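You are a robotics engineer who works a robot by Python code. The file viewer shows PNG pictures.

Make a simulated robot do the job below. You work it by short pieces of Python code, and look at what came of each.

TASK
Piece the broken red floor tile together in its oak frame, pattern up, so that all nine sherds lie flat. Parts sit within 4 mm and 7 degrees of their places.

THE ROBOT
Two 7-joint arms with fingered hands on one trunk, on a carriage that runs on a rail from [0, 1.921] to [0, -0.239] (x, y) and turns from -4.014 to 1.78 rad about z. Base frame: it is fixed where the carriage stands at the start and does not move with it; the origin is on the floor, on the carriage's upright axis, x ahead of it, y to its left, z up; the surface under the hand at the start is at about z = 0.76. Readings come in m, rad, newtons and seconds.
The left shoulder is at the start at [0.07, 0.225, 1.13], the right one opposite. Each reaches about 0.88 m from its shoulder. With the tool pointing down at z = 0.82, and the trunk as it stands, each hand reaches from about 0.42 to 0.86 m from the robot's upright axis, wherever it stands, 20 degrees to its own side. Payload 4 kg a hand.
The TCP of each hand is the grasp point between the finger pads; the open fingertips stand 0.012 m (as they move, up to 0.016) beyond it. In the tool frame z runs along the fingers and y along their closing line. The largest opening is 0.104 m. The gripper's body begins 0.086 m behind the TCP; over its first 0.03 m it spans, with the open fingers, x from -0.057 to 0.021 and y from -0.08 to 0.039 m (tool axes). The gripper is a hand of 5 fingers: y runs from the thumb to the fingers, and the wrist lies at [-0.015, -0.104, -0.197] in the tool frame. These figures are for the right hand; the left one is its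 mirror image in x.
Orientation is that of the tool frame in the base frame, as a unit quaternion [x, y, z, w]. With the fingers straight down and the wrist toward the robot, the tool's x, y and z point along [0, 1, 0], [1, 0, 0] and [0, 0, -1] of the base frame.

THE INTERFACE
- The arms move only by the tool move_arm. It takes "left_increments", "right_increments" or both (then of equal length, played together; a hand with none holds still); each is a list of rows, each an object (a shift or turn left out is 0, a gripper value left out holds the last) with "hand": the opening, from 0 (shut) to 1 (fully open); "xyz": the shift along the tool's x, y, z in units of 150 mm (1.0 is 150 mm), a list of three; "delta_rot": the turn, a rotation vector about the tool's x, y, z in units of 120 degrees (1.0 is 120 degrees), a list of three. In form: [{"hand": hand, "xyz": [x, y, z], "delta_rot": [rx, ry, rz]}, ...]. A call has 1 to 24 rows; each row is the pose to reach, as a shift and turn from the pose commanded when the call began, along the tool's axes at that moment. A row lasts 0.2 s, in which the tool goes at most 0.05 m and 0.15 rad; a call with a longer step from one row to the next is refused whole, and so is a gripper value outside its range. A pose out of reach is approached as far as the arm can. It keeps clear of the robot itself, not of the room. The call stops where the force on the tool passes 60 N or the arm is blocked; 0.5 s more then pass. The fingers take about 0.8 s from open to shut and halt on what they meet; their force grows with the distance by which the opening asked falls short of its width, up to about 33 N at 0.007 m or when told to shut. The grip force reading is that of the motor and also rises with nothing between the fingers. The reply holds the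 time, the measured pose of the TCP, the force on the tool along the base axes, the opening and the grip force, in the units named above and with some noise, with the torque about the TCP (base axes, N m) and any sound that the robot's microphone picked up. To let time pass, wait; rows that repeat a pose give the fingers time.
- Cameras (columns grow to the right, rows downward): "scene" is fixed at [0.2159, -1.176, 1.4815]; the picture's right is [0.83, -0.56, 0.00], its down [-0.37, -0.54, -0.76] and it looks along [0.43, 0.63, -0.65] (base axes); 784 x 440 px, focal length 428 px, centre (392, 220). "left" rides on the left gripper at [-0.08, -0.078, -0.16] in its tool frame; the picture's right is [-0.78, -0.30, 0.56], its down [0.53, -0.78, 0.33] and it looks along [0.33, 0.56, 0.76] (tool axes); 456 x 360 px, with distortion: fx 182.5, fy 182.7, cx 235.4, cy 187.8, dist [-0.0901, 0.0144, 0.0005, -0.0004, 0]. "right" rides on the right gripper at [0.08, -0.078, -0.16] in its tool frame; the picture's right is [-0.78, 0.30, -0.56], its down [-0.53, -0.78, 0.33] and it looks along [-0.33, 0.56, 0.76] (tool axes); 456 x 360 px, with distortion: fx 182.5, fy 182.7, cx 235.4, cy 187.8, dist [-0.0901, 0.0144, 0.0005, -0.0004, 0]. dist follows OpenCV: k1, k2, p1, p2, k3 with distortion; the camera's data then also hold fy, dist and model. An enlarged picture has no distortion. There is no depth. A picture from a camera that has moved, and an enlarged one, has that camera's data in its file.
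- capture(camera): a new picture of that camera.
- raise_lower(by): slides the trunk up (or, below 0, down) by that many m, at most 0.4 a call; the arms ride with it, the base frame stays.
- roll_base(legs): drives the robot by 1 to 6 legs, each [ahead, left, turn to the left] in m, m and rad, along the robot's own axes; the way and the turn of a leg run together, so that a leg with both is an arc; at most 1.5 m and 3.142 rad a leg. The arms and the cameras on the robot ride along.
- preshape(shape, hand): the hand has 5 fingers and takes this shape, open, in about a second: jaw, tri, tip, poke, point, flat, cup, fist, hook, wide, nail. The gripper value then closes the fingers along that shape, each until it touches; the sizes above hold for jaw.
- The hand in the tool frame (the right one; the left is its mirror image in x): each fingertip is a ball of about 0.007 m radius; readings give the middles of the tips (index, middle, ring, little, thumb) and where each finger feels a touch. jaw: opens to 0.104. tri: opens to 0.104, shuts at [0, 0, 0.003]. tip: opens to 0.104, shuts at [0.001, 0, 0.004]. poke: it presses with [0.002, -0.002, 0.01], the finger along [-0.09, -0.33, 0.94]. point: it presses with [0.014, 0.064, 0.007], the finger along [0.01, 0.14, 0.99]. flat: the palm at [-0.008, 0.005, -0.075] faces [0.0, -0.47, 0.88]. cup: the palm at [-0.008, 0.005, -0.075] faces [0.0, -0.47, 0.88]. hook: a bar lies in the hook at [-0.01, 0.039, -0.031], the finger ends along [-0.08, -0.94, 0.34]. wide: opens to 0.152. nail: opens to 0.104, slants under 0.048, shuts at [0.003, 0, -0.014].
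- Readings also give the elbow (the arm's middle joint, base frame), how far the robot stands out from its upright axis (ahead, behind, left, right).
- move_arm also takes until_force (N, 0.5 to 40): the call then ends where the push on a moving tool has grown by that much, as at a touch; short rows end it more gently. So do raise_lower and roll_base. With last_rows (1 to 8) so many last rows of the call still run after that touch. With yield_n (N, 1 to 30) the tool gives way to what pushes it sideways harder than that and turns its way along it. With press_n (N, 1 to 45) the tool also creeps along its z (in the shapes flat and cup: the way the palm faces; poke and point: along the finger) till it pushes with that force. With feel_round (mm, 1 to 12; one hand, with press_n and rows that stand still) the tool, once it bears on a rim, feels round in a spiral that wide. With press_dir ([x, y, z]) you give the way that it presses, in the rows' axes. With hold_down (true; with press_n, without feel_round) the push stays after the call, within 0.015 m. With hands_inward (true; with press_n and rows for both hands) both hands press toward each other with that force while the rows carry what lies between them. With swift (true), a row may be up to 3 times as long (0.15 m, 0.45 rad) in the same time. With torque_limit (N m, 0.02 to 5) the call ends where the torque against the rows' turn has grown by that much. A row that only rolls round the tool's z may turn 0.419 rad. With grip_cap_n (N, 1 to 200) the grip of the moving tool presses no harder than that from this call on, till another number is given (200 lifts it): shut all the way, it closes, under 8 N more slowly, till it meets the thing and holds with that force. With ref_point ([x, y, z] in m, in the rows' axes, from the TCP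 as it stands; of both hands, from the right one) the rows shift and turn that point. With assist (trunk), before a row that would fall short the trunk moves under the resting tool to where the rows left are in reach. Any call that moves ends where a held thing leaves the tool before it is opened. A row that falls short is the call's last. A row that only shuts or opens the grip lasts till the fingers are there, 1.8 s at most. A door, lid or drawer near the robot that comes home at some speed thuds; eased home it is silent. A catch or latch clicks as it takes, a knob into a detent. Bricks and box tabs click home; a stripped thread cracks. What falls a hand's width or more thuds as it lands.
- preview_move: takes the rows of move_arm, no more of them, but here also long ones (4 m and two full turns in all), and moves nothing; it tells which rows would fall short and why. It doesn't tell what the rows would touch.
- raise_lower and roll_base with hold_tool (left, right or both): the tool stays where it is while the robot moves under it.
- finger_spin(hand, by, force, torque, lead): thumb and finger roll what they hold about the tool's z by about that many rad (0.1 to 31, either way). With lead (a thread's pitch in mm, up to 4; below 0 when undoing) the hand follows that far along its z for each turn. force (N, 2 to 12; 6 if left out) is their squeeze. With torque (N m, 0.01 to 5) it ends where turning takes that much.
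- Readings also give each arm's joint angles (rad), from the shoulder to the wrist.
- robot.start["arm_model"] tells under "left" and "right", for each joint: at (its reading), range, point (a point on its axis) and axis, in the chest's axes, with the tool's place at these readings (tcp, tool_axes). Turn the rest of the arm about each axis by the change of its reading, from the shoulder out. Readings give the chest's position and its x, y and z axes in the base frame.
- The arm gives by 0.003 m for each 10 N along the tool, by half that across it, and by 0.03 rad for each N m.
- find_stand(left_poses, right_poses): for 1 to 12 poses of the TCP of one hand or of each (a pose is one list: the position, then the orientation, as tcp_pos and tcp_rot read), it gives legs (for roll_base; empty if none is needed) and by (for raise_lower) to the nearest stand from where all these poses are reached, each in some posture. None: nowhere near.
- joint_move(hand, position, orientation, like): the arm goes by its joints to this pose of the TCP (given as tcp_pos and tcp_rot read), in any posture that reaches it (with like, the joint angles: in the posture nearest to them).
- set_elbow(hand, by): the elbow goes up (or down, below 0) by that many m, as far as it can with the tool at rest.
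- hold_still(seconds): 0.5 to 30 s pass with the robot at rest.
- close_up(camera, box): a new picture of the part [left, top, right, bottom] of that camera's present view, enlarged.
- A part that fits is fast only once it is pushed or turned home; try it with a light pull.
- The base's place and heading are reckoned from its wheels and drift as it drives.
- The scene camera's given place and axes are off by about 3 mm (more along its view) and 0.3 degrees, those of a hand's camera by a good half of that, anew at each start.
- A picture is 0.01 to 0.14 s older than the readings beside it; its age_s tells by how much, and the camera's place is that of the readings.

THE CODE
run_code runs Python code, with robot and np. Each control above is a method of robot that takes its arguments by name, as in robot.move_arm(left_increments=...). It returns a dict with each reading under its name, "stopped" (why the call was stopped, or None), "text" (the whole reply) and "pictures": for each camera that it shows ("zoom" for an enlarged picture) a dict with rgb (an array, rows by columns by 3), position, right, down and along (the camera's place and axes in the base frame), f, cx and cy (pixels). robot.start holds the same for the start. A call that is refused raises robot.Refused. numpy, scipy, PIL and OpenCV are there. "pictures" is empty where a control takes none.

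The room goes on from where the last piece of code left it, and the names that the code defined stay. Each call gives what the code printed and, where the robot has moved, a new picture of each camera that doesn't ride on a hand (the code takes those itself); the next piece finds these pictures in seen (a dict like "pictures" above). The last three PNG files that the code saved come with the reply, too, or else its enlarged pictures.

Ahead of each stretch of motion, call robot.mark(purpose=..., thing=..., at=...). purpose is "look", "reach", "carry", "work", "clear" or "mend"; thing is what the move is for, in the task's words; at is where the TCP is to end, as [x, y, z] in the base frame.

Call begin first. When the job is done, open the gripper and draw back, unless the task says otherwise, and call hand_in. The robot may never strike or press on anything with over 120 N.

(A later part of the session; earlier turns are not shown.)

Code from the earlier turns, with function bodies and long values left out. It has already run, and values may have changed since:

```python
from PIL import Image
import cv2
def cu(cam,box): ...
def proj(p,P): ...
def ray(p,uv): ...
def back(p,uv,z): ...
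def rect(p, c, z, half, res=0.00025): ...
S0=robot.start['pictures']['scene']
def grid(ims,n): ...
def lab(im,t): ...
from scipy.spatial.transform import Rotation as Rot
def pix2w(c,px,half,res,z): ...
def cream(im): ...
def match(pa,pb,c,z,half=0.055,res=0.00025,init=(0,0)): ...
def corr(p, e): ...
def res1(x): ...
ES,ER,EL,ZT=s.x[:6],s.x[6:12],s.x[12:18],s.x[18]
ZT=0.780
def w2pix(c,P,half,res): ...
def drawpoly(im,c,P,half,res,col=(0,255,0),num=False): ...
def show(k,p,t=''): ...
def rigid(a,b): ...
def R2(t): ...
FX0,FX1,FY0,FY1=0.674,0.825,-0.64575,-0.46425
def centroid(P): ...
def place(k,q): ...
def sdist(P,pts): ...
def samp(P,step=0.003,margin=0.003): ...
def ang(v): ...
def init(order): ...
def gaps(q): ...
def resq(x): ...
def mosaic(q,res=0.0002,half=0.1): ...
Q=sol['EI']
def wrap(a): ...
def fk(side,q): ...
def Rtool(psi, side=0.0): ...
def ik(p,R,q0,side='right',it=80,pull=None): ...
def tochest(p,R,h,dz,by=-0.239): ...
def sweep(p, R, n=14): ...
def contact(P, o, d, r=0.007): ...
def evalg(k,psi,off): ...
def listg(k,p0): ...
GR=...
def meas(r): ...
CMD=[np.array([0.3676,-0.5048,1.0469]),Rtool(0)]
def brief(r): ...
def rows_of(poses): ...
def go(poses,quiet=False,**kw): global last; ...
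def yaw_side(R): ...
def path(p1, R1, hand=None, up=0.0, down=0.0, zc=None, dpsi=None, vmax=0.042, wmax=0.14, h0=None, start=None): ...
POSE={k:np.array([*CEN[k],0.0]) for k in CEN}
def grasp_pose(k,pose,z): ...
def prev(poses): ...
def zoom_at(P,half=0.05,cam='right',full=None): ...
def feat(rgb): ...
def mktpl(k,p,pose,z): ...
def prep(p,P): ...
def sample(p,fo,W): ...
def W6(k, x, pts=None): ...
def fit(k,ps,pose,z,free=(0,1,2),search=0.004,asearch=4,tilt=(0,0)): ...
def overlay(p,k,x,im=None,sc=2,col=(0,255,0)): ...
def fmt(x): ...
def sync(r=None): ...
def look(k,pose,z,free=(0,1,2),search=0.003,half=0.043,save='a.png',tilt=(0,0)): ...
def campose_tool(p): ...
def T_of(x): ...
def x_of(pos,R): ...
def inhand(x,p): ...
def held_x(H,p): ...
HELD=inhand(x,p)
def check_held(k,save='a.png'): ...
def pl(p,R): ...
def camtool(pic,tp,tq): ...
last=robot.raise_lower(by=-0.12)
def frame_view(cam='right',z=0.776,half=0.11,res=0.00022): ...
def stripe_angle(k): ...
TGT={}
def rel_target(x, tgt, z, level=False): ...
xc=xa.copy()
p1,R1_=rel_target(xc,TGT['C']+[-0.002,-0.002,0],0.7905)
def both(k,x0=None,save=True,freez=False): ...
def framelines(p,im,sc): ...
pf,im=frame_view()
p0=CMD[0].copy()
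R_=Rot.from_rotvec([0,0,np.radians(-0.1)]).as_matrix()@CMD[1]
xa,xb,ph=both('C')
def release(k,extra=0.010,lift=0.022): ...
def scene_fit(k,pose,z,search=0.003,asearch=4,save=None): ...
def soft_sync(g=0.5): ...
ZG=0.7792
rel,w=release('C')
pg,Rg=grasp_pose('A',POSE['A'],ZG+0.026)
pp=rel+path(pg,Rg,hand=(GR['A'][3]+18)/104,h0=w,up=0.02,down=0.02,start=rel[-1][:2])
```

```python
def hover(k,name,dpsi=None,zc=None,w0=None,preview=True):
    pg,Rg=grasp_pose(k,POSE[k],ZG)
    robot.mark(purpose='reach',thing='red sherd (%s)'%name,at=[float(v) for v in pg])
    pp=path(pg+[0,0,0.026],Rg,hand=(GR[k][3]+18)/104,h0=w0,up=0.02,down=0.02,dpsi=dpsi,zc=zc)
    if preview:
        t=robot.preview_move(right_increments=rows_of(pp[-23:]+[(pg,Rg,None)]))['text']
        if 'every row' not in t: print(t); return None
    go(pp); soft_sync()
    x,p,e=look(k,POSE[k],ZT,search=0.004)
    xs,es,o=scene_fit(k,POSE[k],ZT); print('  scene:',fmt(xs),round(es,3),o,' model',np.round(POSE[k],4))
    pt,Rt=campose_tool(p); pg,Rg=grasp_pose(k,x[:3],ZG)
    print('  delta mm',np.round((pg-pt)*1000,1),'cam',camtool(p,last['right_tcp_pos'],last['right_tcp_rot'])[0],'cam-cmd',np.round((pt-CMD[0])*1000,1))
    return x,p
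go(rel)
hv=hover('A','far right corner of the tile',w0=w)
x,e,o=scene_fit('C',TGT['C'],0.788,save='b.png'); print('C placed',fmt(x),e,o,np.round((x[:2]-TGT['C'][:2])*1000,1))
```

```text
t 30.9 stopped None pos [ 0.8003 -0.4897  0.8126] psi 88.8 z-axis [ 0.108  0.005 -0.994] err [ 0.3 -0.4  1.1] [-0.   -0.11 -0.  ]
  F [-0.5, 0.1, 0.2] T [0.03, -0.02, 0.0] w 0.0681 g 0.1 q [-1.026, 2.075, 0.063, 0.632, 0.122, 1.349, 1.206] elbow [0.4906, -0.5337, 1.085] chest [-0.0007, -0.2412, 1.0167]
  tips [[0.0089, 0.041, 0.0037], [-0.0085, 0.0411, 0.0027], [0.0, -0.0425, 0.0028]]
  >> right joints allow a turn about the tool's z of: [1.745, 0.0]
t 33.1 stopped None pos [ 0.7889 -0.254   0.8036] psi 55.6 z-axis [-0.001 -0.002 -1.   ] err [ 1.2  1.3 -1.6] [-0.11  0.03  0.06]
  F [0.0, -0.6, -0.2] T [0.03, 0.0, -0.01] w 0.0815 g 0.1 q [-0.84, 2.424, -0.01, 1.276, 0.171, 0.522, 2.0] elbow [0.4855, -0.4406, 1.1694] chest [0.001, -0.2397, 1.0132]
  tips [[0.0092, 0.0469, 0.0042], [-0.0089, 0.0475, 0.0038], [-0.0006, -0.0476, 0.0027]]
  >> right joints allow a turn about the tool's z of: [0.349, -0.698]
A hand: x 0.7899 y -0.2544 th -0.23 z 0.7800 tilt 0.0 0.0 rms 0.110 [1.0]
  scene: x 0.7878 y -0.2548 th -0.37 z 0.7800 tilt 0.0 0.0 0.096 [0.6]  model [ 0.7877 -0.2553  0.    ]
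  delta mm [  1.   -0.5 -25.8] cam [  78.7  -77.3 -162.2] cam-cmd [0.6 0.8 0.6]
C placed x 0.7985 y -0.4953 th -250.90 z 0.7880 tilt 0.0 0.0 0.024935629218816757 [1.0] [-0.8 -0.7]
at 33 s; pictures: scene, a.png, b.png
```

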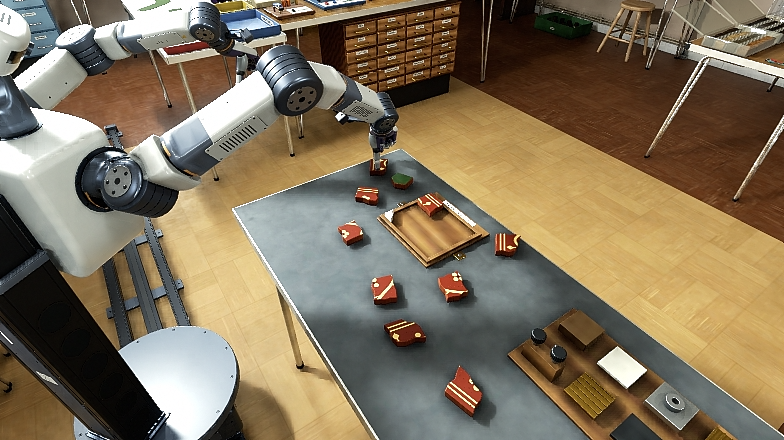

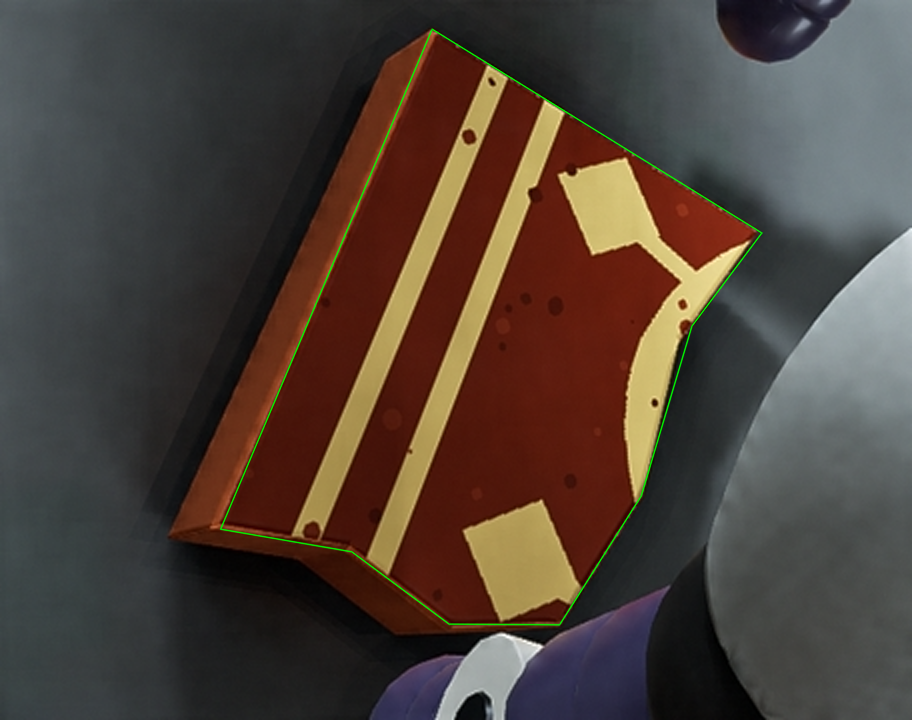

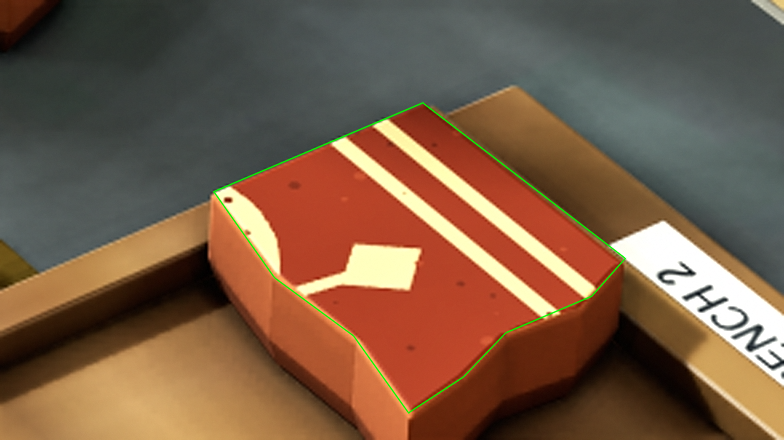

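```python
def grab(k,hv,zg=ZG,cap=15):
    global HELD
    x,p=hv; pt,Rt=campose_tool(p); pg,Rg=grasp_pose(k,x[:3],zg)
    p1=CMD[0]+(pg-pt); p1[2]=CMD[0][2]+zg-(pt[2]+last['right_tcp_pos'][2]+CMD[0][2])/3
    R1_=Rg@Rt.T@CMD[1]
    pp=path(p1,R1_,hand=(GR[k][3]+10)/104,h0=(GR[k][3]+18)/104,vmax=0.016)
    go(pp+[(p1,R1_,None)],quiet=True)
    if last['stopped']: return
    go([(p1,R1_,0.0)],grip_cap_n=cap)
    x,p,e=look(k,x[:3],ZT,search=0.004)
    x6,e,o=fit(k,corr(p,ER),x[:3],ZT,free=range(6),search=0); print('  6dof',fmt(x6),round(e,3))
    pt,Rt=campose_tool(p)
    # height of the top under the tool: mean of the three estimates of the tool's height
    zt_=ZT+pt[2]-(pt[2]+last['right_tcp_pos'][2]+CMD[0][2])/3
    x,e,o=fit(k,corr(p,ER),x[:3],zt_,search=0)
    HELD=inhand(x,p); print('  held',np.round(HELD[0]*1000,1),'6dof',np.round(inhand(x6,p)[0]*1000,1),'cam',camtool(p,last['right_tcp_pos'],last['right_tcp_rot'])[0])
    return x,p
def tool_for(tgt,z):
    ps,Rs=T_of([tgt[0],tgt[1],tgt[2],z,0,0]); Rt=Rs@HELD[1].T
    return ps-Rt@HELD[0],Rt
gA=grab('A',hv)
p1,R1_=tool_for(TGT['A']+[-0.002,0.002,0],0.818)
pp=path(p1,R1_,up=0.055,down=0.015); print(len(pp),[np.round(p,3) for p,_,_ in pp]); prev(pp+[(p1-[0,0,0.031],R1_,None)])
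```

```text
t 35.4 stopped None pos [ 0.7914 -0.2554  0.7795] psi 55.0 z-axis [ 0.001  0.002 -1.   ] err [ 2.1 -0.2  0.2] [-0.05  0.17 -0.25]
  F [-0.2, -0.1, 1.0] T [0.04, -0.03, 0.03] w 0.0577 g 15.4 q [-0.901, 2.395, 0.03, 1.267, 0.182, 0.48, 1.967] elbow [0.4925, -0.4457, 1.152] chest [0.0009, -0.2396, 1.0132]
  tips [[0.0086, 0.0336, 0.0039], [-0.0083, 0.0347, 0.0031], [0.0001, -0.0375, 0.0036]]
  >> right_mean force: [-0.27, -0.01, 0.06]
  >> right_touch: [[0.0078, 0.03, 0.0042], [-0.0094, 0.0302, 0.0041], -, -, [-0.0005, -0.0337, 0.0024]]
  >> right joints allow a turn about the tool's z of: [0.349, -0.524]
A hand: x 0.7890 y -0.2552 th 0.36 z 0.7800 tilt 0.0 0.0 rms 0.113 [0.99]
  6dof x 0.7879 y -0.2554 th 0.01 z 0.7817 tilt -0.7 0.7 0.11
  held [ 0.9 -0.1 -0.7] 6dof [ 1.8 -0.9 -2.6] cam [  79.7  -79.4 -159.9]
22 [array([ 0.789, -0.255,  0.791]), array([ 0.789, -0.259,  0.822]), array([ 0.79 , -0.278,  0.831]), array([ 0.79 , -0.297,  0.834]), array([ 0.791, -0.316,  0.834]), array([ 0.791, -0.334,  0.834]), array([ 0.792, -0.353,  0.834]), array([ 0.792, -0.372,  0.834]), array([ 0.793, -0.391,  0.834]), array([ 0.793, -0.409,  0.833]), array([ 0.793, -0.428,  0.833]), array([ 0.794, -0.447,  0.833]), array([ 0.794, -0.466,  0.833]), array([ 0.795, -0.485,  0.833]), array([ 0.795, -0.503,  0.833]), array([ 0.796, -0.522,  0.833]), array([ 0.796, -0.541,  0.833]), array([ 0.797, -0.56 ,  0.833]), array([ 0.797, -0.578,  0.832]), array([ 0.798, -0.597,  0.831]), array([ 0.798, -0.612,  0.828]), array([ 0.798, -0.613,  0.817])]
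right hand would fall short: row 8, 9, 10, 11, 12, 13, 14, 15, 16, 17, 18, 19, 20, 21, 22, 23 (row 8: joint 2, 7 at its end (1 is at the shoulder); short by 0.006 m and 0.052 rad; another posture of the arm reaches the last pose; with assist the robot looks for a place from which the rows are in reach)
right fingertips at the last pose, as now bent (base frame): [[0.805, -0.648, 0.783], [0.787, -0.649, 0.783], [0.772, -0.606, 0.844], [0.761, -0.604, 0.85], [0.798, -0.576, 0.783]]
at 35 s; pictures: scene, a.png
```

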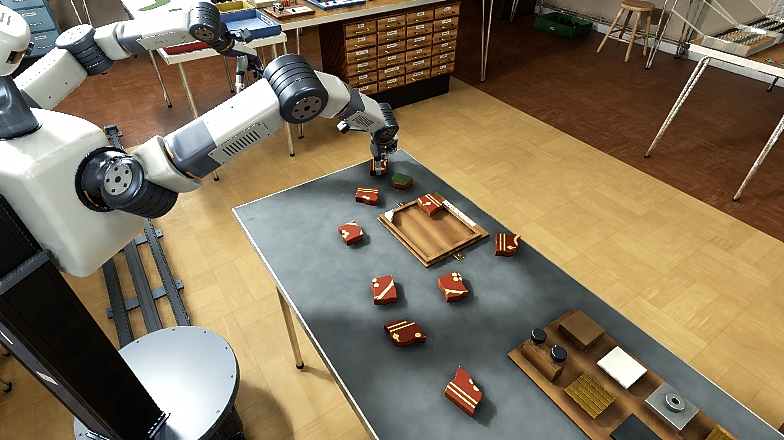

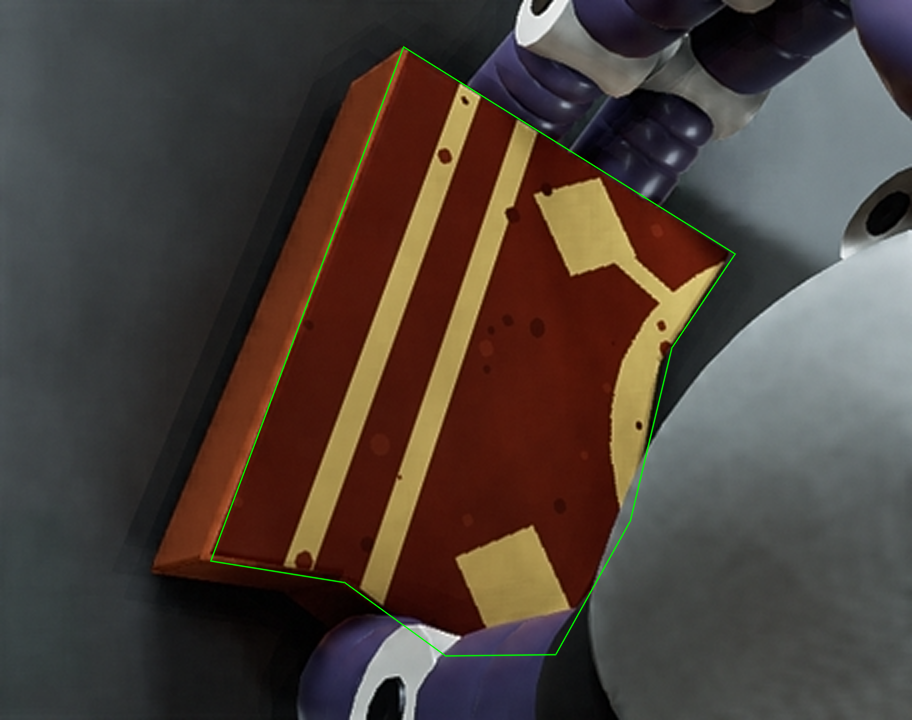

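```python
def chest(r=None):
    r=last if r is None else r
    return np.array(r['chest position']),np.array(r['chest axes']).T
def fkw(q):
    c,Rc=chest(); p,R,pts,_=fk('right',q); return c+Rc@p,Rc@R,c+pts@Rc.T
def ikw(p,R,q0,it=60):
    c,Rc=chest(); q,e,_=ik(Rc.T@(p-c),Rc.T@R,q0,it=it); return q,e
qn=np.array(last['right_joint angles']); print(fkw(qn)[0],last['right_tcp_pos'])
def tilted(pp,amp,c,wd,rise=0.0):
    # lean the hand about its x axis (fingers outward) around yaw c
    out=[]; n=len(pp)
    for j,(p,R,h) in enumerate(pp):
        s=np.clip(((j+1)/n-c)/wd,-1,1); b=np.cos(s*np.pi/2)**2
        out.append((p+[0,0,rise*b],R@Rot.from_rotvec([-amp*b,0,0]).as_matrix(),h))
    return out
def steps(pp):
    L=[(CMD[0],CMD[1],None)]+list(pp)
    return max(np.linalg.norm(a[0]-b[0]) for a,b in zip(L,L[1:])),max(Rot.from_matrix(a[1].T@b[1]).magnitude() for a,b in zip(L,L[1:]))
print(Rtool(0)@Rot.from_rotvec([-0.3,0,0]).as_matrix()@[0,0,1])
for amp in (15,25,32):
    q_=tilted(pp,np.radians(amp),0.35,0.3,0.025); print(amp,steps(q_)); prev(q_+[(p1-[0,0,0.031],R1_,None)])
```

```text
[ 0.79129046 -0.25575564  0.77737266] [0.7914, -0.2554, 0.7795]
[ 0.29552021  0.         -0.95533649]
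15 (np.float64(0.031605906046951446), 0.14794958406534756)
every row is in reach
right fingertips at the last pose, as now bent (base frame): [[0.805, -0.648, 0.783], [0.787, -0.649, 0.783], [0.772, -0.606, 0.844], [0.761, -0.604, 0.85], [0.798, -0.576, 0.783]]
25 (np.float64(0.031605906046951446), 0.1691935948553266)
every row is in reach
right fingertips at the last pose, as now bent (base frame): [[0.805, -0.648, 0.783], [0.787, -0.649, 0.783], [0.772, -0.606, 0.844], [0.761, -0.604, 0.85], [0.798, -0.576, 0.783]]
32 (np.float64(0.031605906046951446), 0.18801562915911363)
every row is in reach
right fingertips at the last pose, as now bent (base frame): [[0.805, -0.648, 0.783], [0.787, -0.649, 0.783], [0.772, -0.606, 0.844], [0.761, -0.604, 0.85], [0.798, -0.576, 0.783]]
at 35 s; pictures: scene
```

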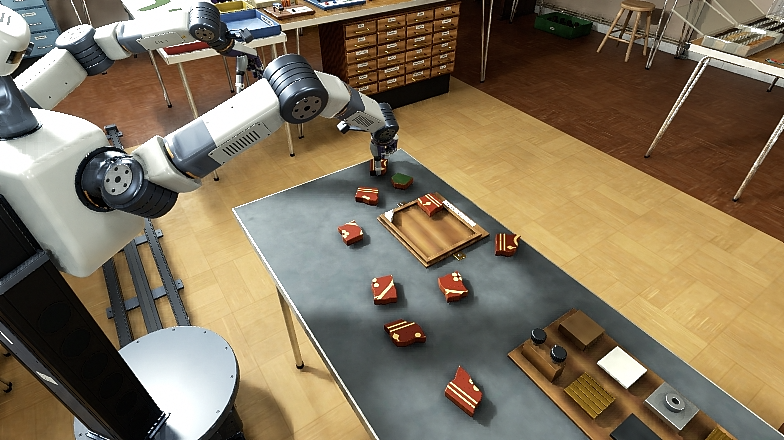

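```python
pp=path(p1,R1_,up=0.055,down=0.015,wmax=0.128)
q_=tilted(pp,np.radians(20),0.35,0.3,0.02); print(len(q_),steps(q_))
t=robot.preview_move(right_increments=rows_of(q_))['text']; print(t)
assert 'every row' in t and steps(q_)[1]<0.15
robot.mark(purpose='carry',thing='red sherd (far right corner of the tile)',at=[float(v) for v in tool_for(TGT['A'],0.788)[0]])
go(q_); soft_sync(0.4)
xa,xb,ph=both('A')
pf,im=frame_view(); Image.fromarray(im).save('c.png')
```

```text
24 (np.float64(0.0306894215095484), 0.1429195809483965)
every row is in reach
right fingertips at the last pose, as now bent (base frame): [[0.805, -0.648, 0.814], [0.787, -0.649, 0.814], [0.772, -0.606, 0.875], [0.761, -0.604, 0.881], [0.798, -0.576, 0.814]]
t 40.7 stopped None pos [ 0.7962 -0.6147  0.8171] psi -91.9 z-axis [-0.    -0.008 -1.   ] err [-1.7 -1.3 -0.2] [-0.21  0.07 -0.1 ]
  F [-0.1, 0.2, -1.3] T [0.01, -0.02, -0.04] w 0.0559 g 14.9 q [-0.876, 2.239, -0.143, 0.923, 2.002, -1.239, 1.862] elbow [0.4852, -0.494, 1.133] chest [0.0009, -0.2406, 1.0153]
  tips [[0.0086, 0.0336, 0.0039], [-0.0081, 0.0344, 0.0039], [0.0011, -0.0378, 0.0024]]
  >> right_touch: [[0.0087, 0.0298, 0.0033], [-0.0083, 0.0293, 0.0038], -, -, [0.0004, -0.0333, 0.0035]]
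  >> right joints allow a turn about the tool's z of: [0.349, -2.618]
A expect x 0.7986 y -0.6156 th -146.54 z 0.8196 tilt -0.1 0.1
  hand   x 0.7989 y -0.6159 th -146.52 z 0.8196 tilt -0.1 0.1 0.108 [0.99]
  hand6  x 0.7989 y -0.6159 th -146.90 z 0.8197 tilt 0.7 1.1 0.105 [0.99]
  scene  x 0.7983 y -0.6166 th -147.13 z 0.8196 tilt -0.1 0.1 0.258 [0.66]
  to target mm [2.  0.5] [2.6 1.2] deg -0.02 cam [  80.4  -76.9 -162.2]
at 41 s; pictures: scene, a.png, b.png, c.png
```

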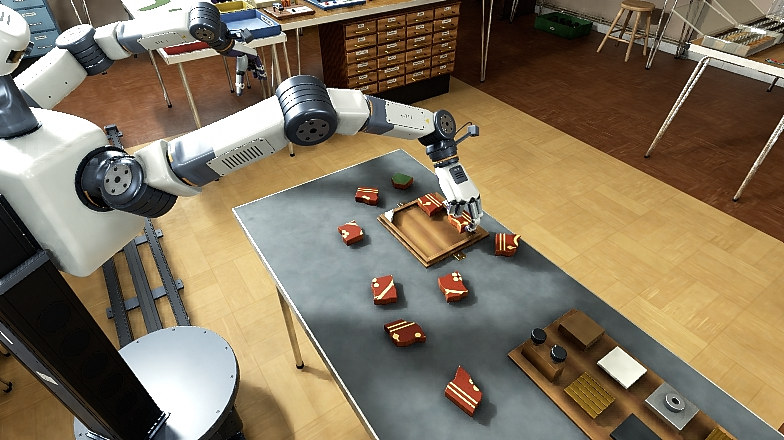

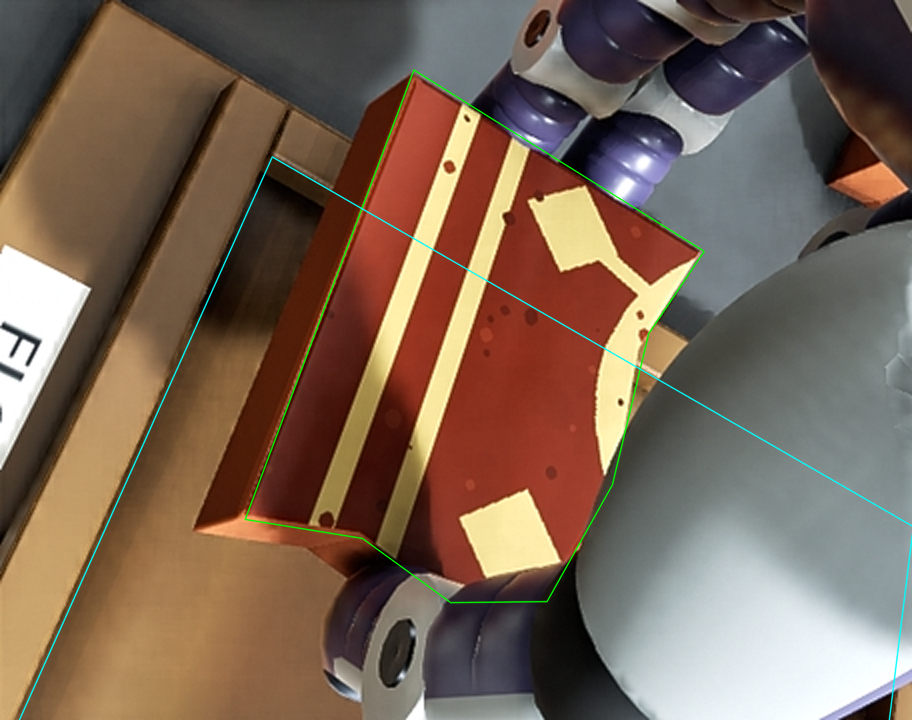

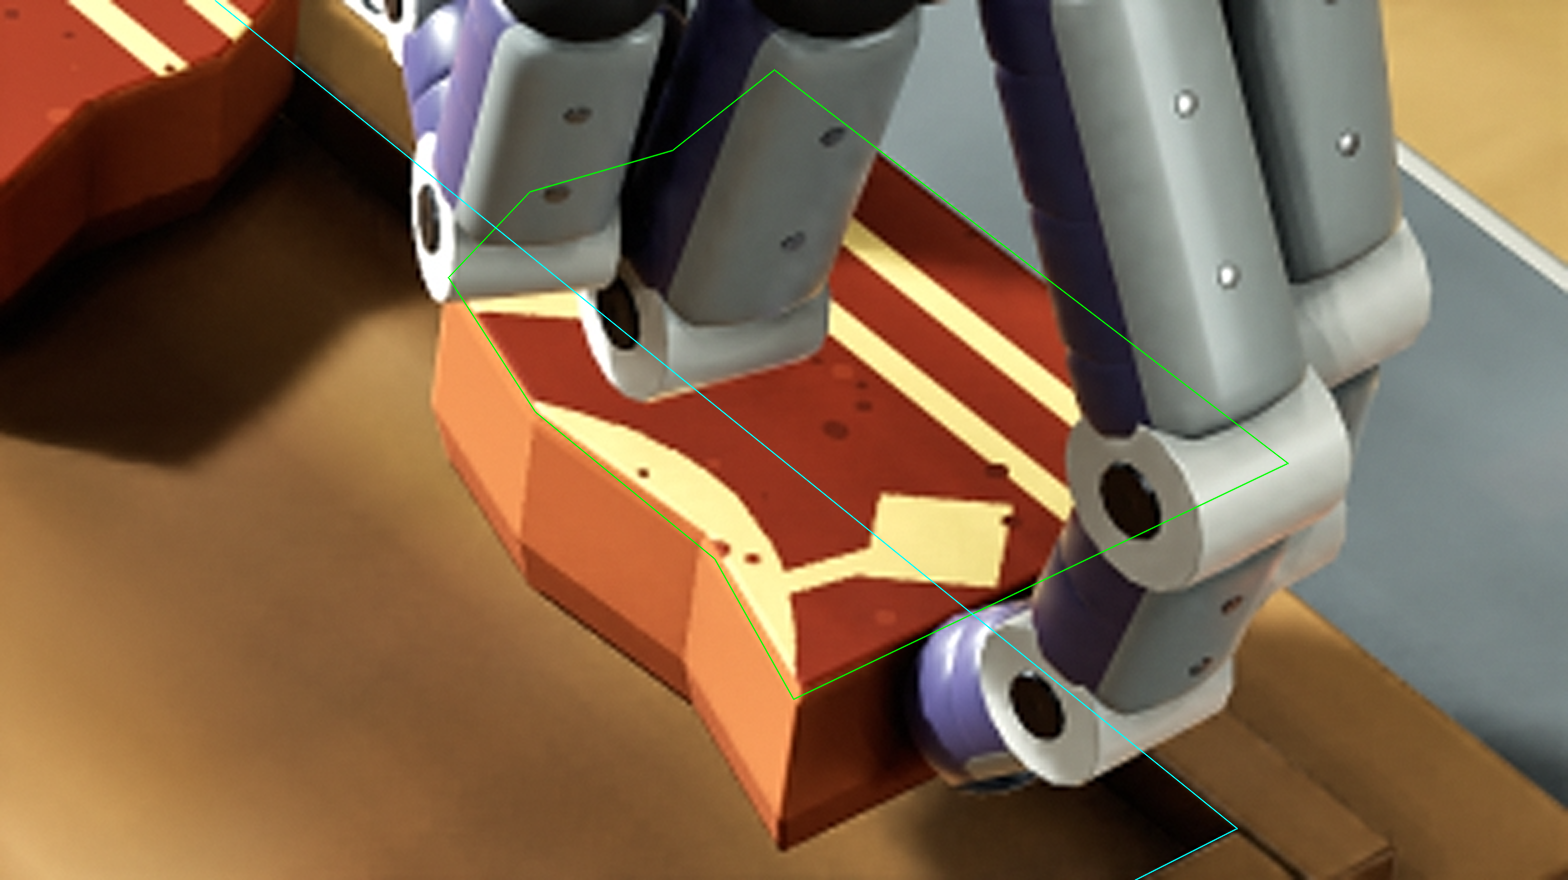

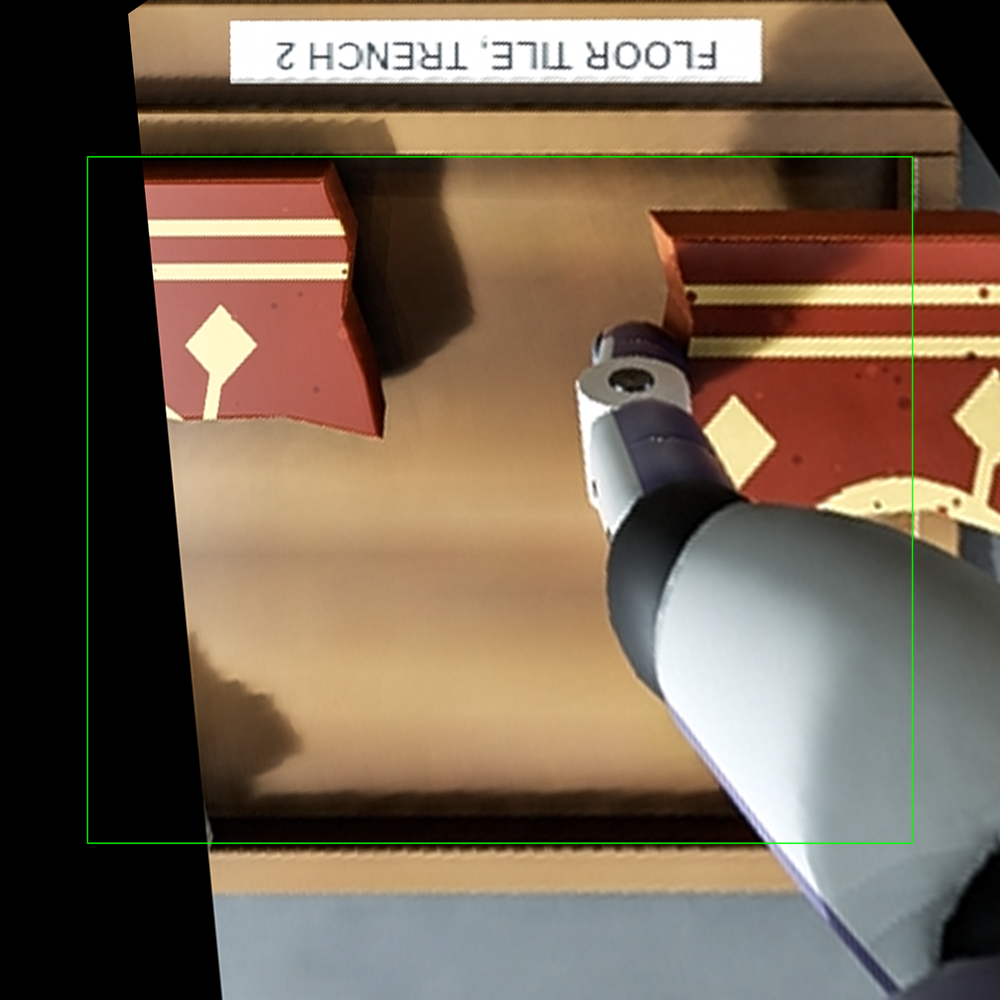

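```python
xc=xa.copy(); xc[0]=0.7983; xc[1]=-0.6158; xc[2]=np.radians(-146.7); xc[3]=0.8188
p1,R1_=rel_target(xc,TGT['A']+[-0.002,0.002,0],0.7905)
pp=path(p1,R1_,down=0.012,vmax=0.012)
go(pp,until_force=4)
xa,xb,ph=both('A')
pf,im=frame_view(); Image.fromarray(im).save('c.png')
```

```text
t 42.3 stopped None pos [ 0.7968 -0.6124  0.789 ] psi -91.8 z-axis [-0.    -0.008 -1.   ] err [-1.  -0.9  0.1] [-0.13  0.04 -0.11]
  F [-0.1, 0.6, -0.6] T [0.01, 0.01, -0.02] w 0.0559 g 14.9 q [-0.958, 2.244, -0.133, 0.915, 2.035, -1.187, 1.885] elbow [0.4957, -0.4874, 1.1221] chest [0.001, -0.2407, 1.0157]
  tips [[0.0086, 0.0336, 0.0039], [-0.0081, 0.0344, 0.0039], [0.0011, -0.0378, 0.0024]]
  >> right_touch: [[0.0084, 0.0296, 0.0039], [-0.0086, 0.0302, 0.0039], -, -, [-0.0003, -0.0332, 0.0033]]
  >> right joints allow a turn about the tool's z of: [0.175, -2.618]
A expect x 0.8001 y -0.6125 th -146.59 z 0.7905 tilt -0.2 -0.0
  hand   x 0.8004 y -0.6128 th -146.55 z 0.7905 tilt -0.2 -0.0 0.11 [0.99]
  hand6  x 0.8004 y -0.6128 th -146.91 z 0.7907 tilt 0.6 0.9 0.106 [0.99]
  scene  x 0.8001 y -0.6126 th -147.13 z 0.7905 tilt -0.2 -0.0 0.368 [0.71]
  to target mm [ 0.5 -2.6] [ 0.8 -2.7] deg 0.01 cam [  81.   -77.6 -161.4]
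at 42 s; pictures: scene, a.png, b.png, c.png
```

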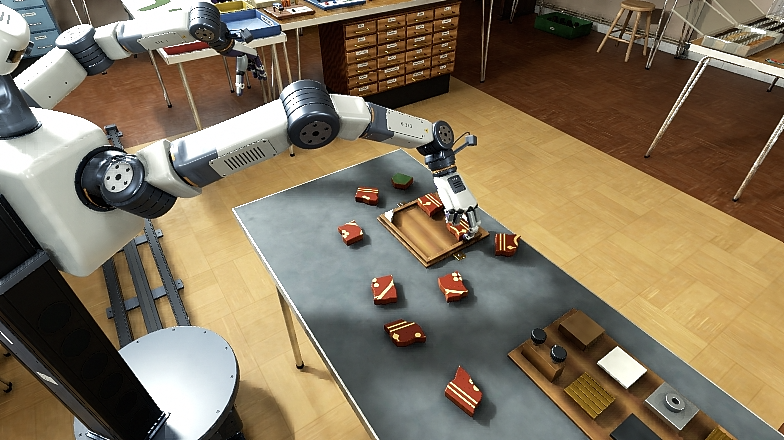

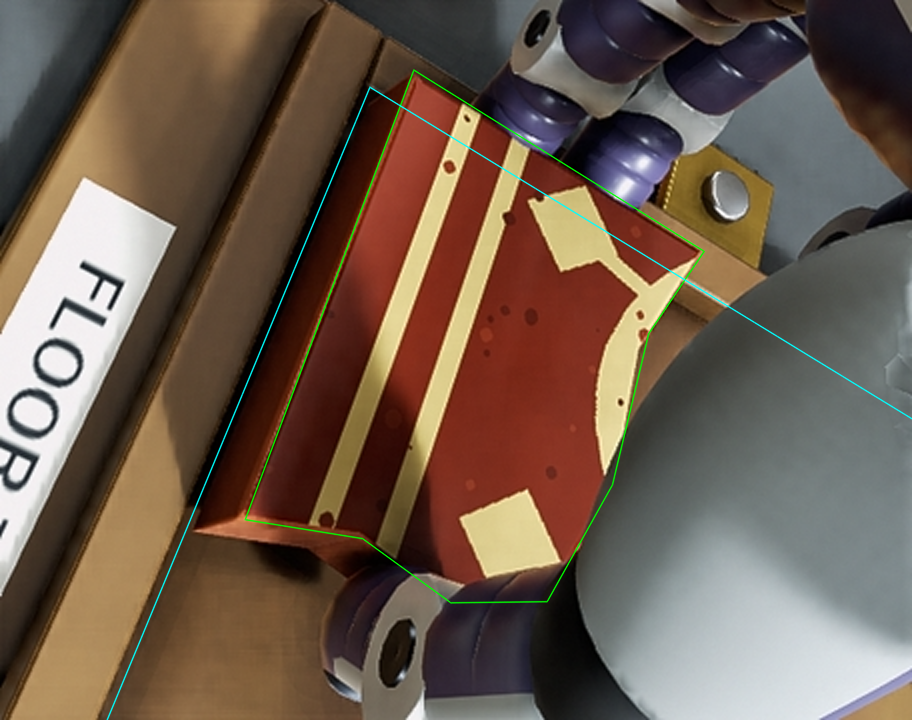

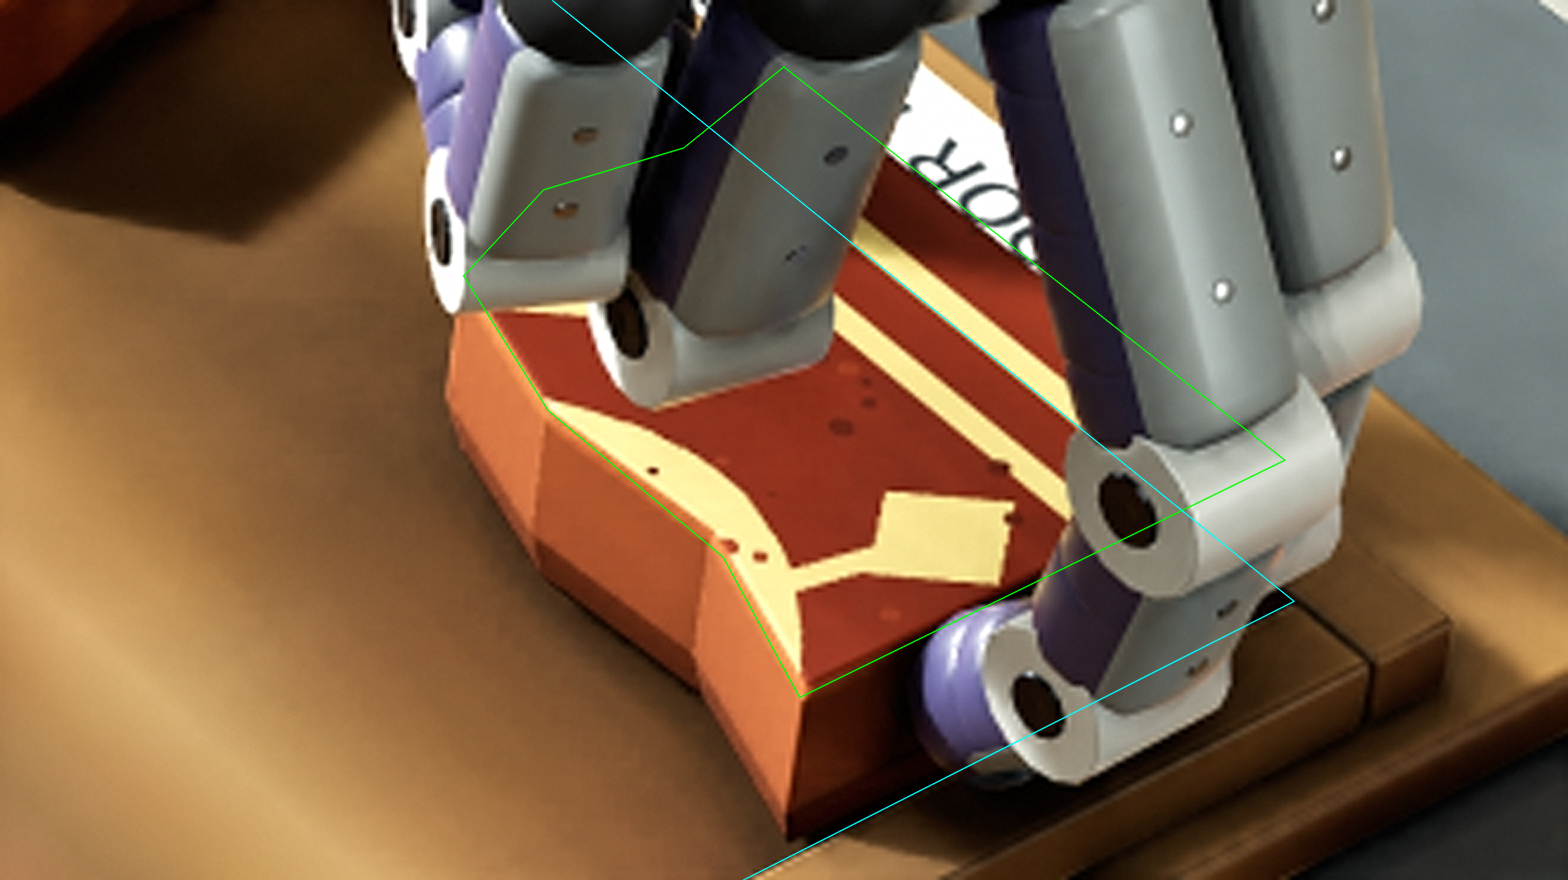

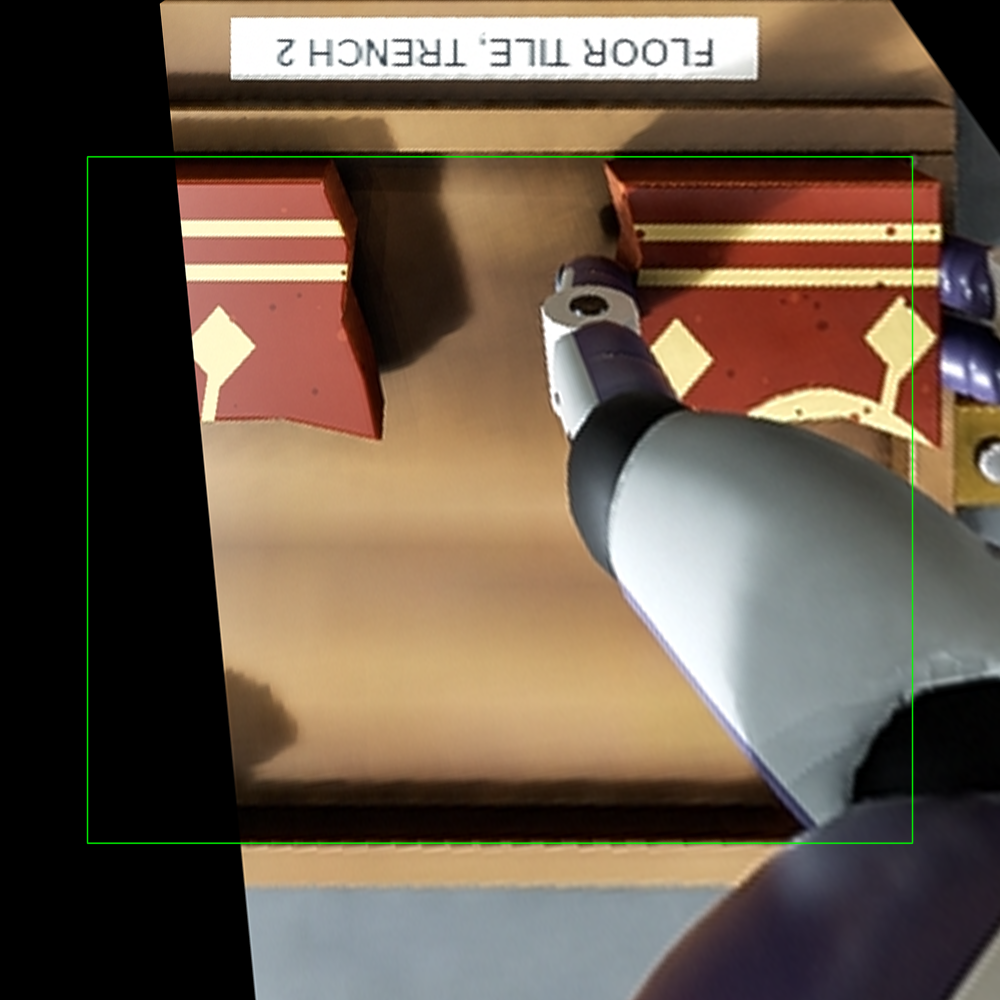

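```python
def settle(dx,dy,dth=0.0,dz=0.0005,n=5,f=3):
    p0=CMD[0].copy(); R_=Rot.from_rotvec([0,0,np.radians(dth)]).as_matrix()@CMD[1]; d=np.array([dx,dy,0])/1000
    pp=[(p0+d*0.5-[0,0,dz/2],R_,None),(p0+d-[0,0,dz],R_,None)]+[(p0+d-[0,0,dz+0.0008*i],R_,None) for i in range(1,n+1)]
    return go(pp,until_force=f)
settle(1.0,-2.4,0.1)
xa,xb,ph=both('A')
```

```text
t 44.3 stopped stopped in row 7 (right hand): the force on the tool changed by as much as was asked; the commanded pose now lies on the row's line, as far along as the tool got pos [ 0.7978 -0.6151  0.788 ] psi -91.8 z-axis [-0.   -0.01 -1.  ] err [0. 0. 0.] [0. 0. 0.]
  F [0.7, 0.9, 1.0] T [-0.07, -0.01, -0.04] w 0.0559 g 15.5 q [-0.974, 2.241, -0.124, 0.897, 2.037, -1.189, 1.876] elbow [0.4948, -0.4856, 1.1193] chest [0.0007, -0.2406, 1.0156]
  tips [[0.0086, 0.0336, 0.0039], [-0.0081, 0.0344, 0.0039], [0.0011, -0.0378, 0.0024]]
  >> right_touch: [[0.0088, 0.0299, 0.003], [-0.009, 0.0311, 0.0046], -, -, [0.0, -0.0333, 0.0032]]
  >> right joints allow a turn about the tool's z of: [0.175, -2.618]
  >> stopped in row 7 (right hand): the force on the tool changed by as much as was asked; the commanded pose now lies on the row's line, as far along as the tool got
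A expect x 0.8018 y -0.6169 th -146.50 z 0.7888 tilt -0.3 0.1
  hand   x 0.8020 y -0.6171 th -146.41 z 0.7888 tilt -0.3 0.1 0.11 [0.98]
  hand6  x 0.8022 y -0.6170 th -146.81 z 0.7892 tilt 0.7 1.0 0.105 [0.98]
  scene  x 0.8014 y -0.6153 th -147.11 z 0.7888 tilt -0.3 0.1 0.359 [0.71]
  to target mm [-1.1  1.8] [-0.5 -0. ] deg -0.12 cam [  82.   -76.1 -160.5]
at 44 s; pictures: scene, a.png, b.png
```

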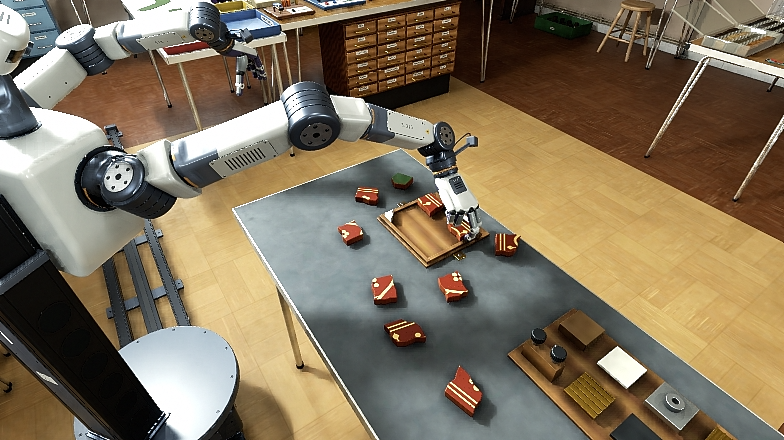

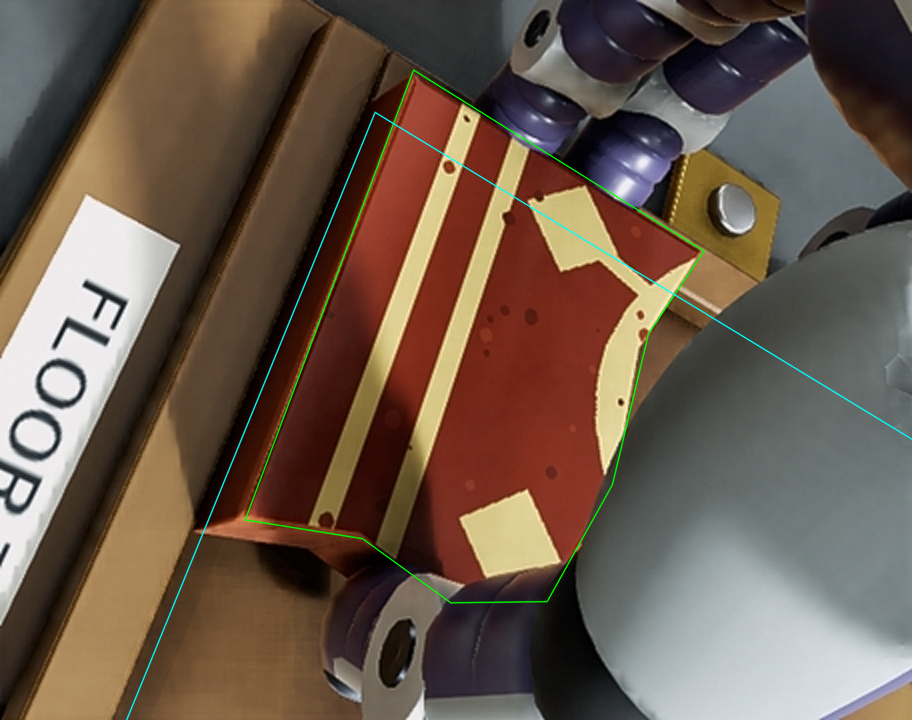

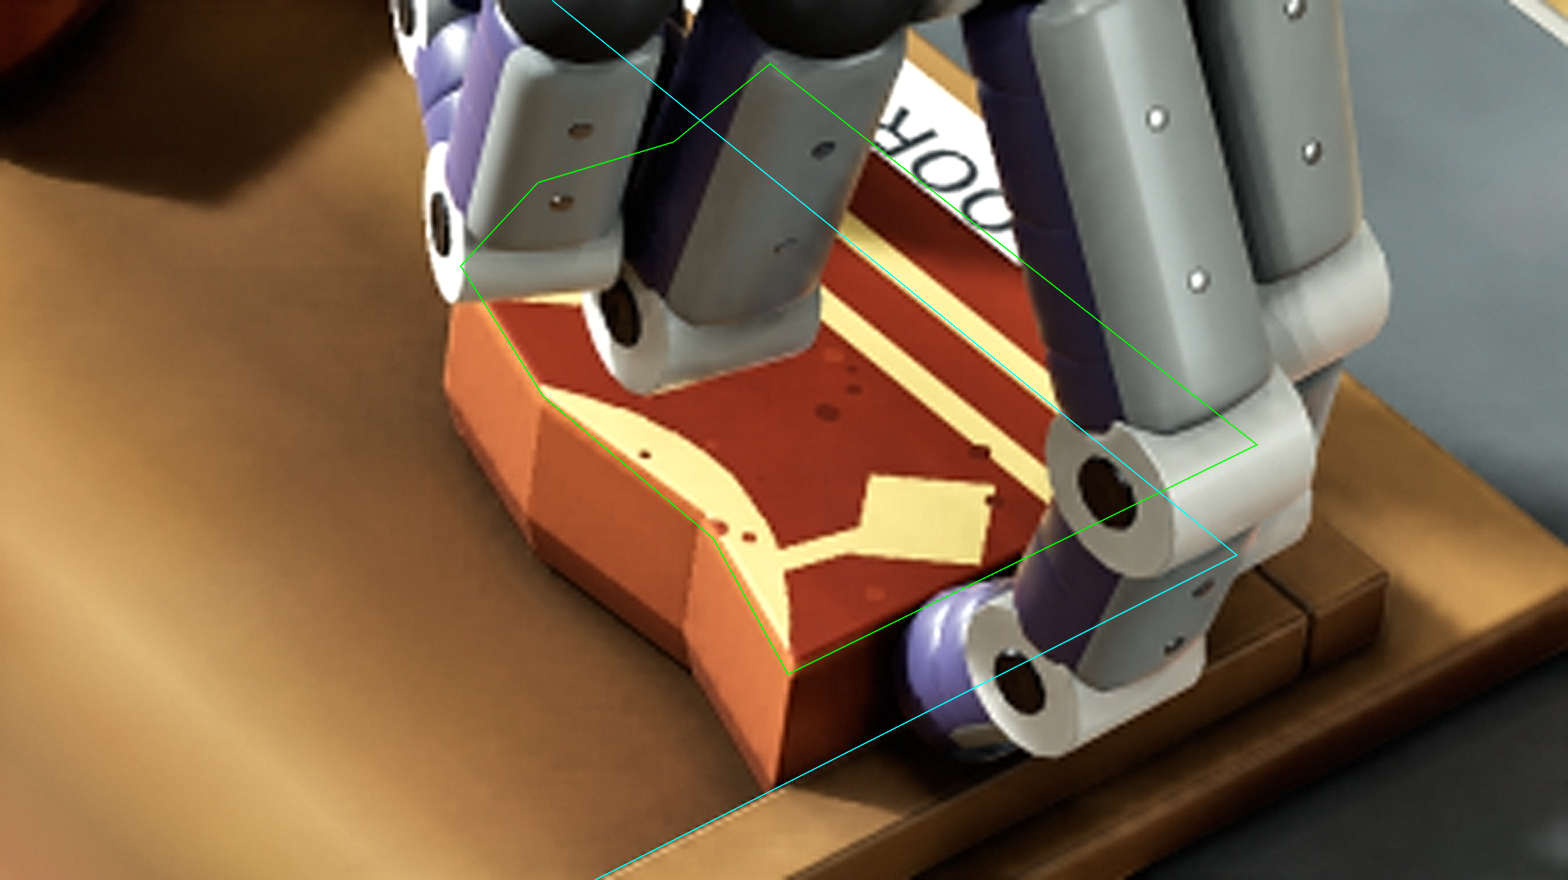

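```python
print(evalg('H',np.radians(5),-0.002))
GR['H']=(5,-0.002,0,50.5)
rel,w=release('A'); go(rel)
hv=hover('H','near left corner of the tile',w0=w)
def placed(k,save='b.png'):
    x,e,o=scene_fit(k,TGT[k],0.788,save=save); print(k,'placed',fmt(x),round(e,3),o,'from aim',np.round((x[:2]-TGT[k][:2])*1000,1),'from nominal',np.round((x[:2]-Q[k][:2])*1000,1),round(np.degrees(wrap(x[2]-TGT[k][2])),1)); PLC[k]=x[:3]
PLC={}
placed('C',None); placed('A')
```

```text
((np.float64(0.03459999999999927), np.float64(-5.399975437544427)), (np.float64(0.03009999999999914), np.float64(0.7728752973177144)), (np.float64(0.02999999999999914), np.float64(-18.28029371231967)))
t 46.1 stopped None pos [ 0.799  -0.6139  0.8089] psi -91.8 z-axis [ 0.002 -0.006 -1.   ] err [ 1.2  1.2 -1.1] [ 0.23 -0.12  0.  ]
  F [-0.4, -0.3, 0.4] T [-0.01, 0.01, -0.04] w 0.0746 g 0.0 q [-0.918, 2.246, -0.138, 0.902, 2.026, -1.222, 1.859] elbow [0.4901, -0.4893, 1.1274] chest [0.0004, -0.2406, 1.0157]
  tips [[0.0086, 0.0419, 0.0037], [-0.0073, 0.0443, 0.0037], [0.0005, -0.0444, 0.0028]]
  >> right joints allow a turn about the tool's z of: [0.175, -2.618]
t 48.8 stopped None pos [ 0.5103 -0.7785  0.8041] psi -96.2 z-axis [ 0.002  0.004 -1.   ] err [-0.1  1.3 -1.1] [ 0.22 -0.13  0.15]
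  F [-0.3, -0.4, 0.9] T [-0.02, 0.0, -0.03] w 0.0704 g 0.0 q [0.045, 2.395, -1.319, 1.834, 1.688, -0.695, 2.122] elbow [0.3302, -0.5817, 1.2545] chest [-0.0004, -0.2398, 1.0156]
  tips [[0.0089, 0.0417, 0.004], [-0.0085, 0.0408, 0.0039], [-0.0005, -0.043, 0.003]]
  >> right joints allow a turn about the tool's z of: [1.92, -6.283]
H hand: x 0.5122 y -0.7792 th -0.05 z 0.7800 tilt 0.0 0.0 rms 0.043 [0.99]
  scene: x 0.5124 y -0.7800 th -0.02 z 0.7800 tilt 0.0 0.0 0.017 [0.39]  model [ 0.5124 -0.78    0.    ]
  delta mm [ -1.8   0.6 -24.4] cam [  80.6  -76.8 -160. ] cam-cmd [ 1.7 -0.5 -1. ]
C placed x 0.7985 y -0.4953 th -250.91 z 0.7880 tilt 0.0 0.0 0.023 [0.99] from aim [-0.8 -0.7] from nominal [0.3 0.7] -0.0
A placed x 0.8010 y -0.6143 th -146.81 z 0.7880 tilt 0.0 0.0 0.091 [1.0] from aim [0.1 1.1] from nominal [ 1.  -0.2] -0.3
at 49 s; pictures: scene, a.png, b.png
```

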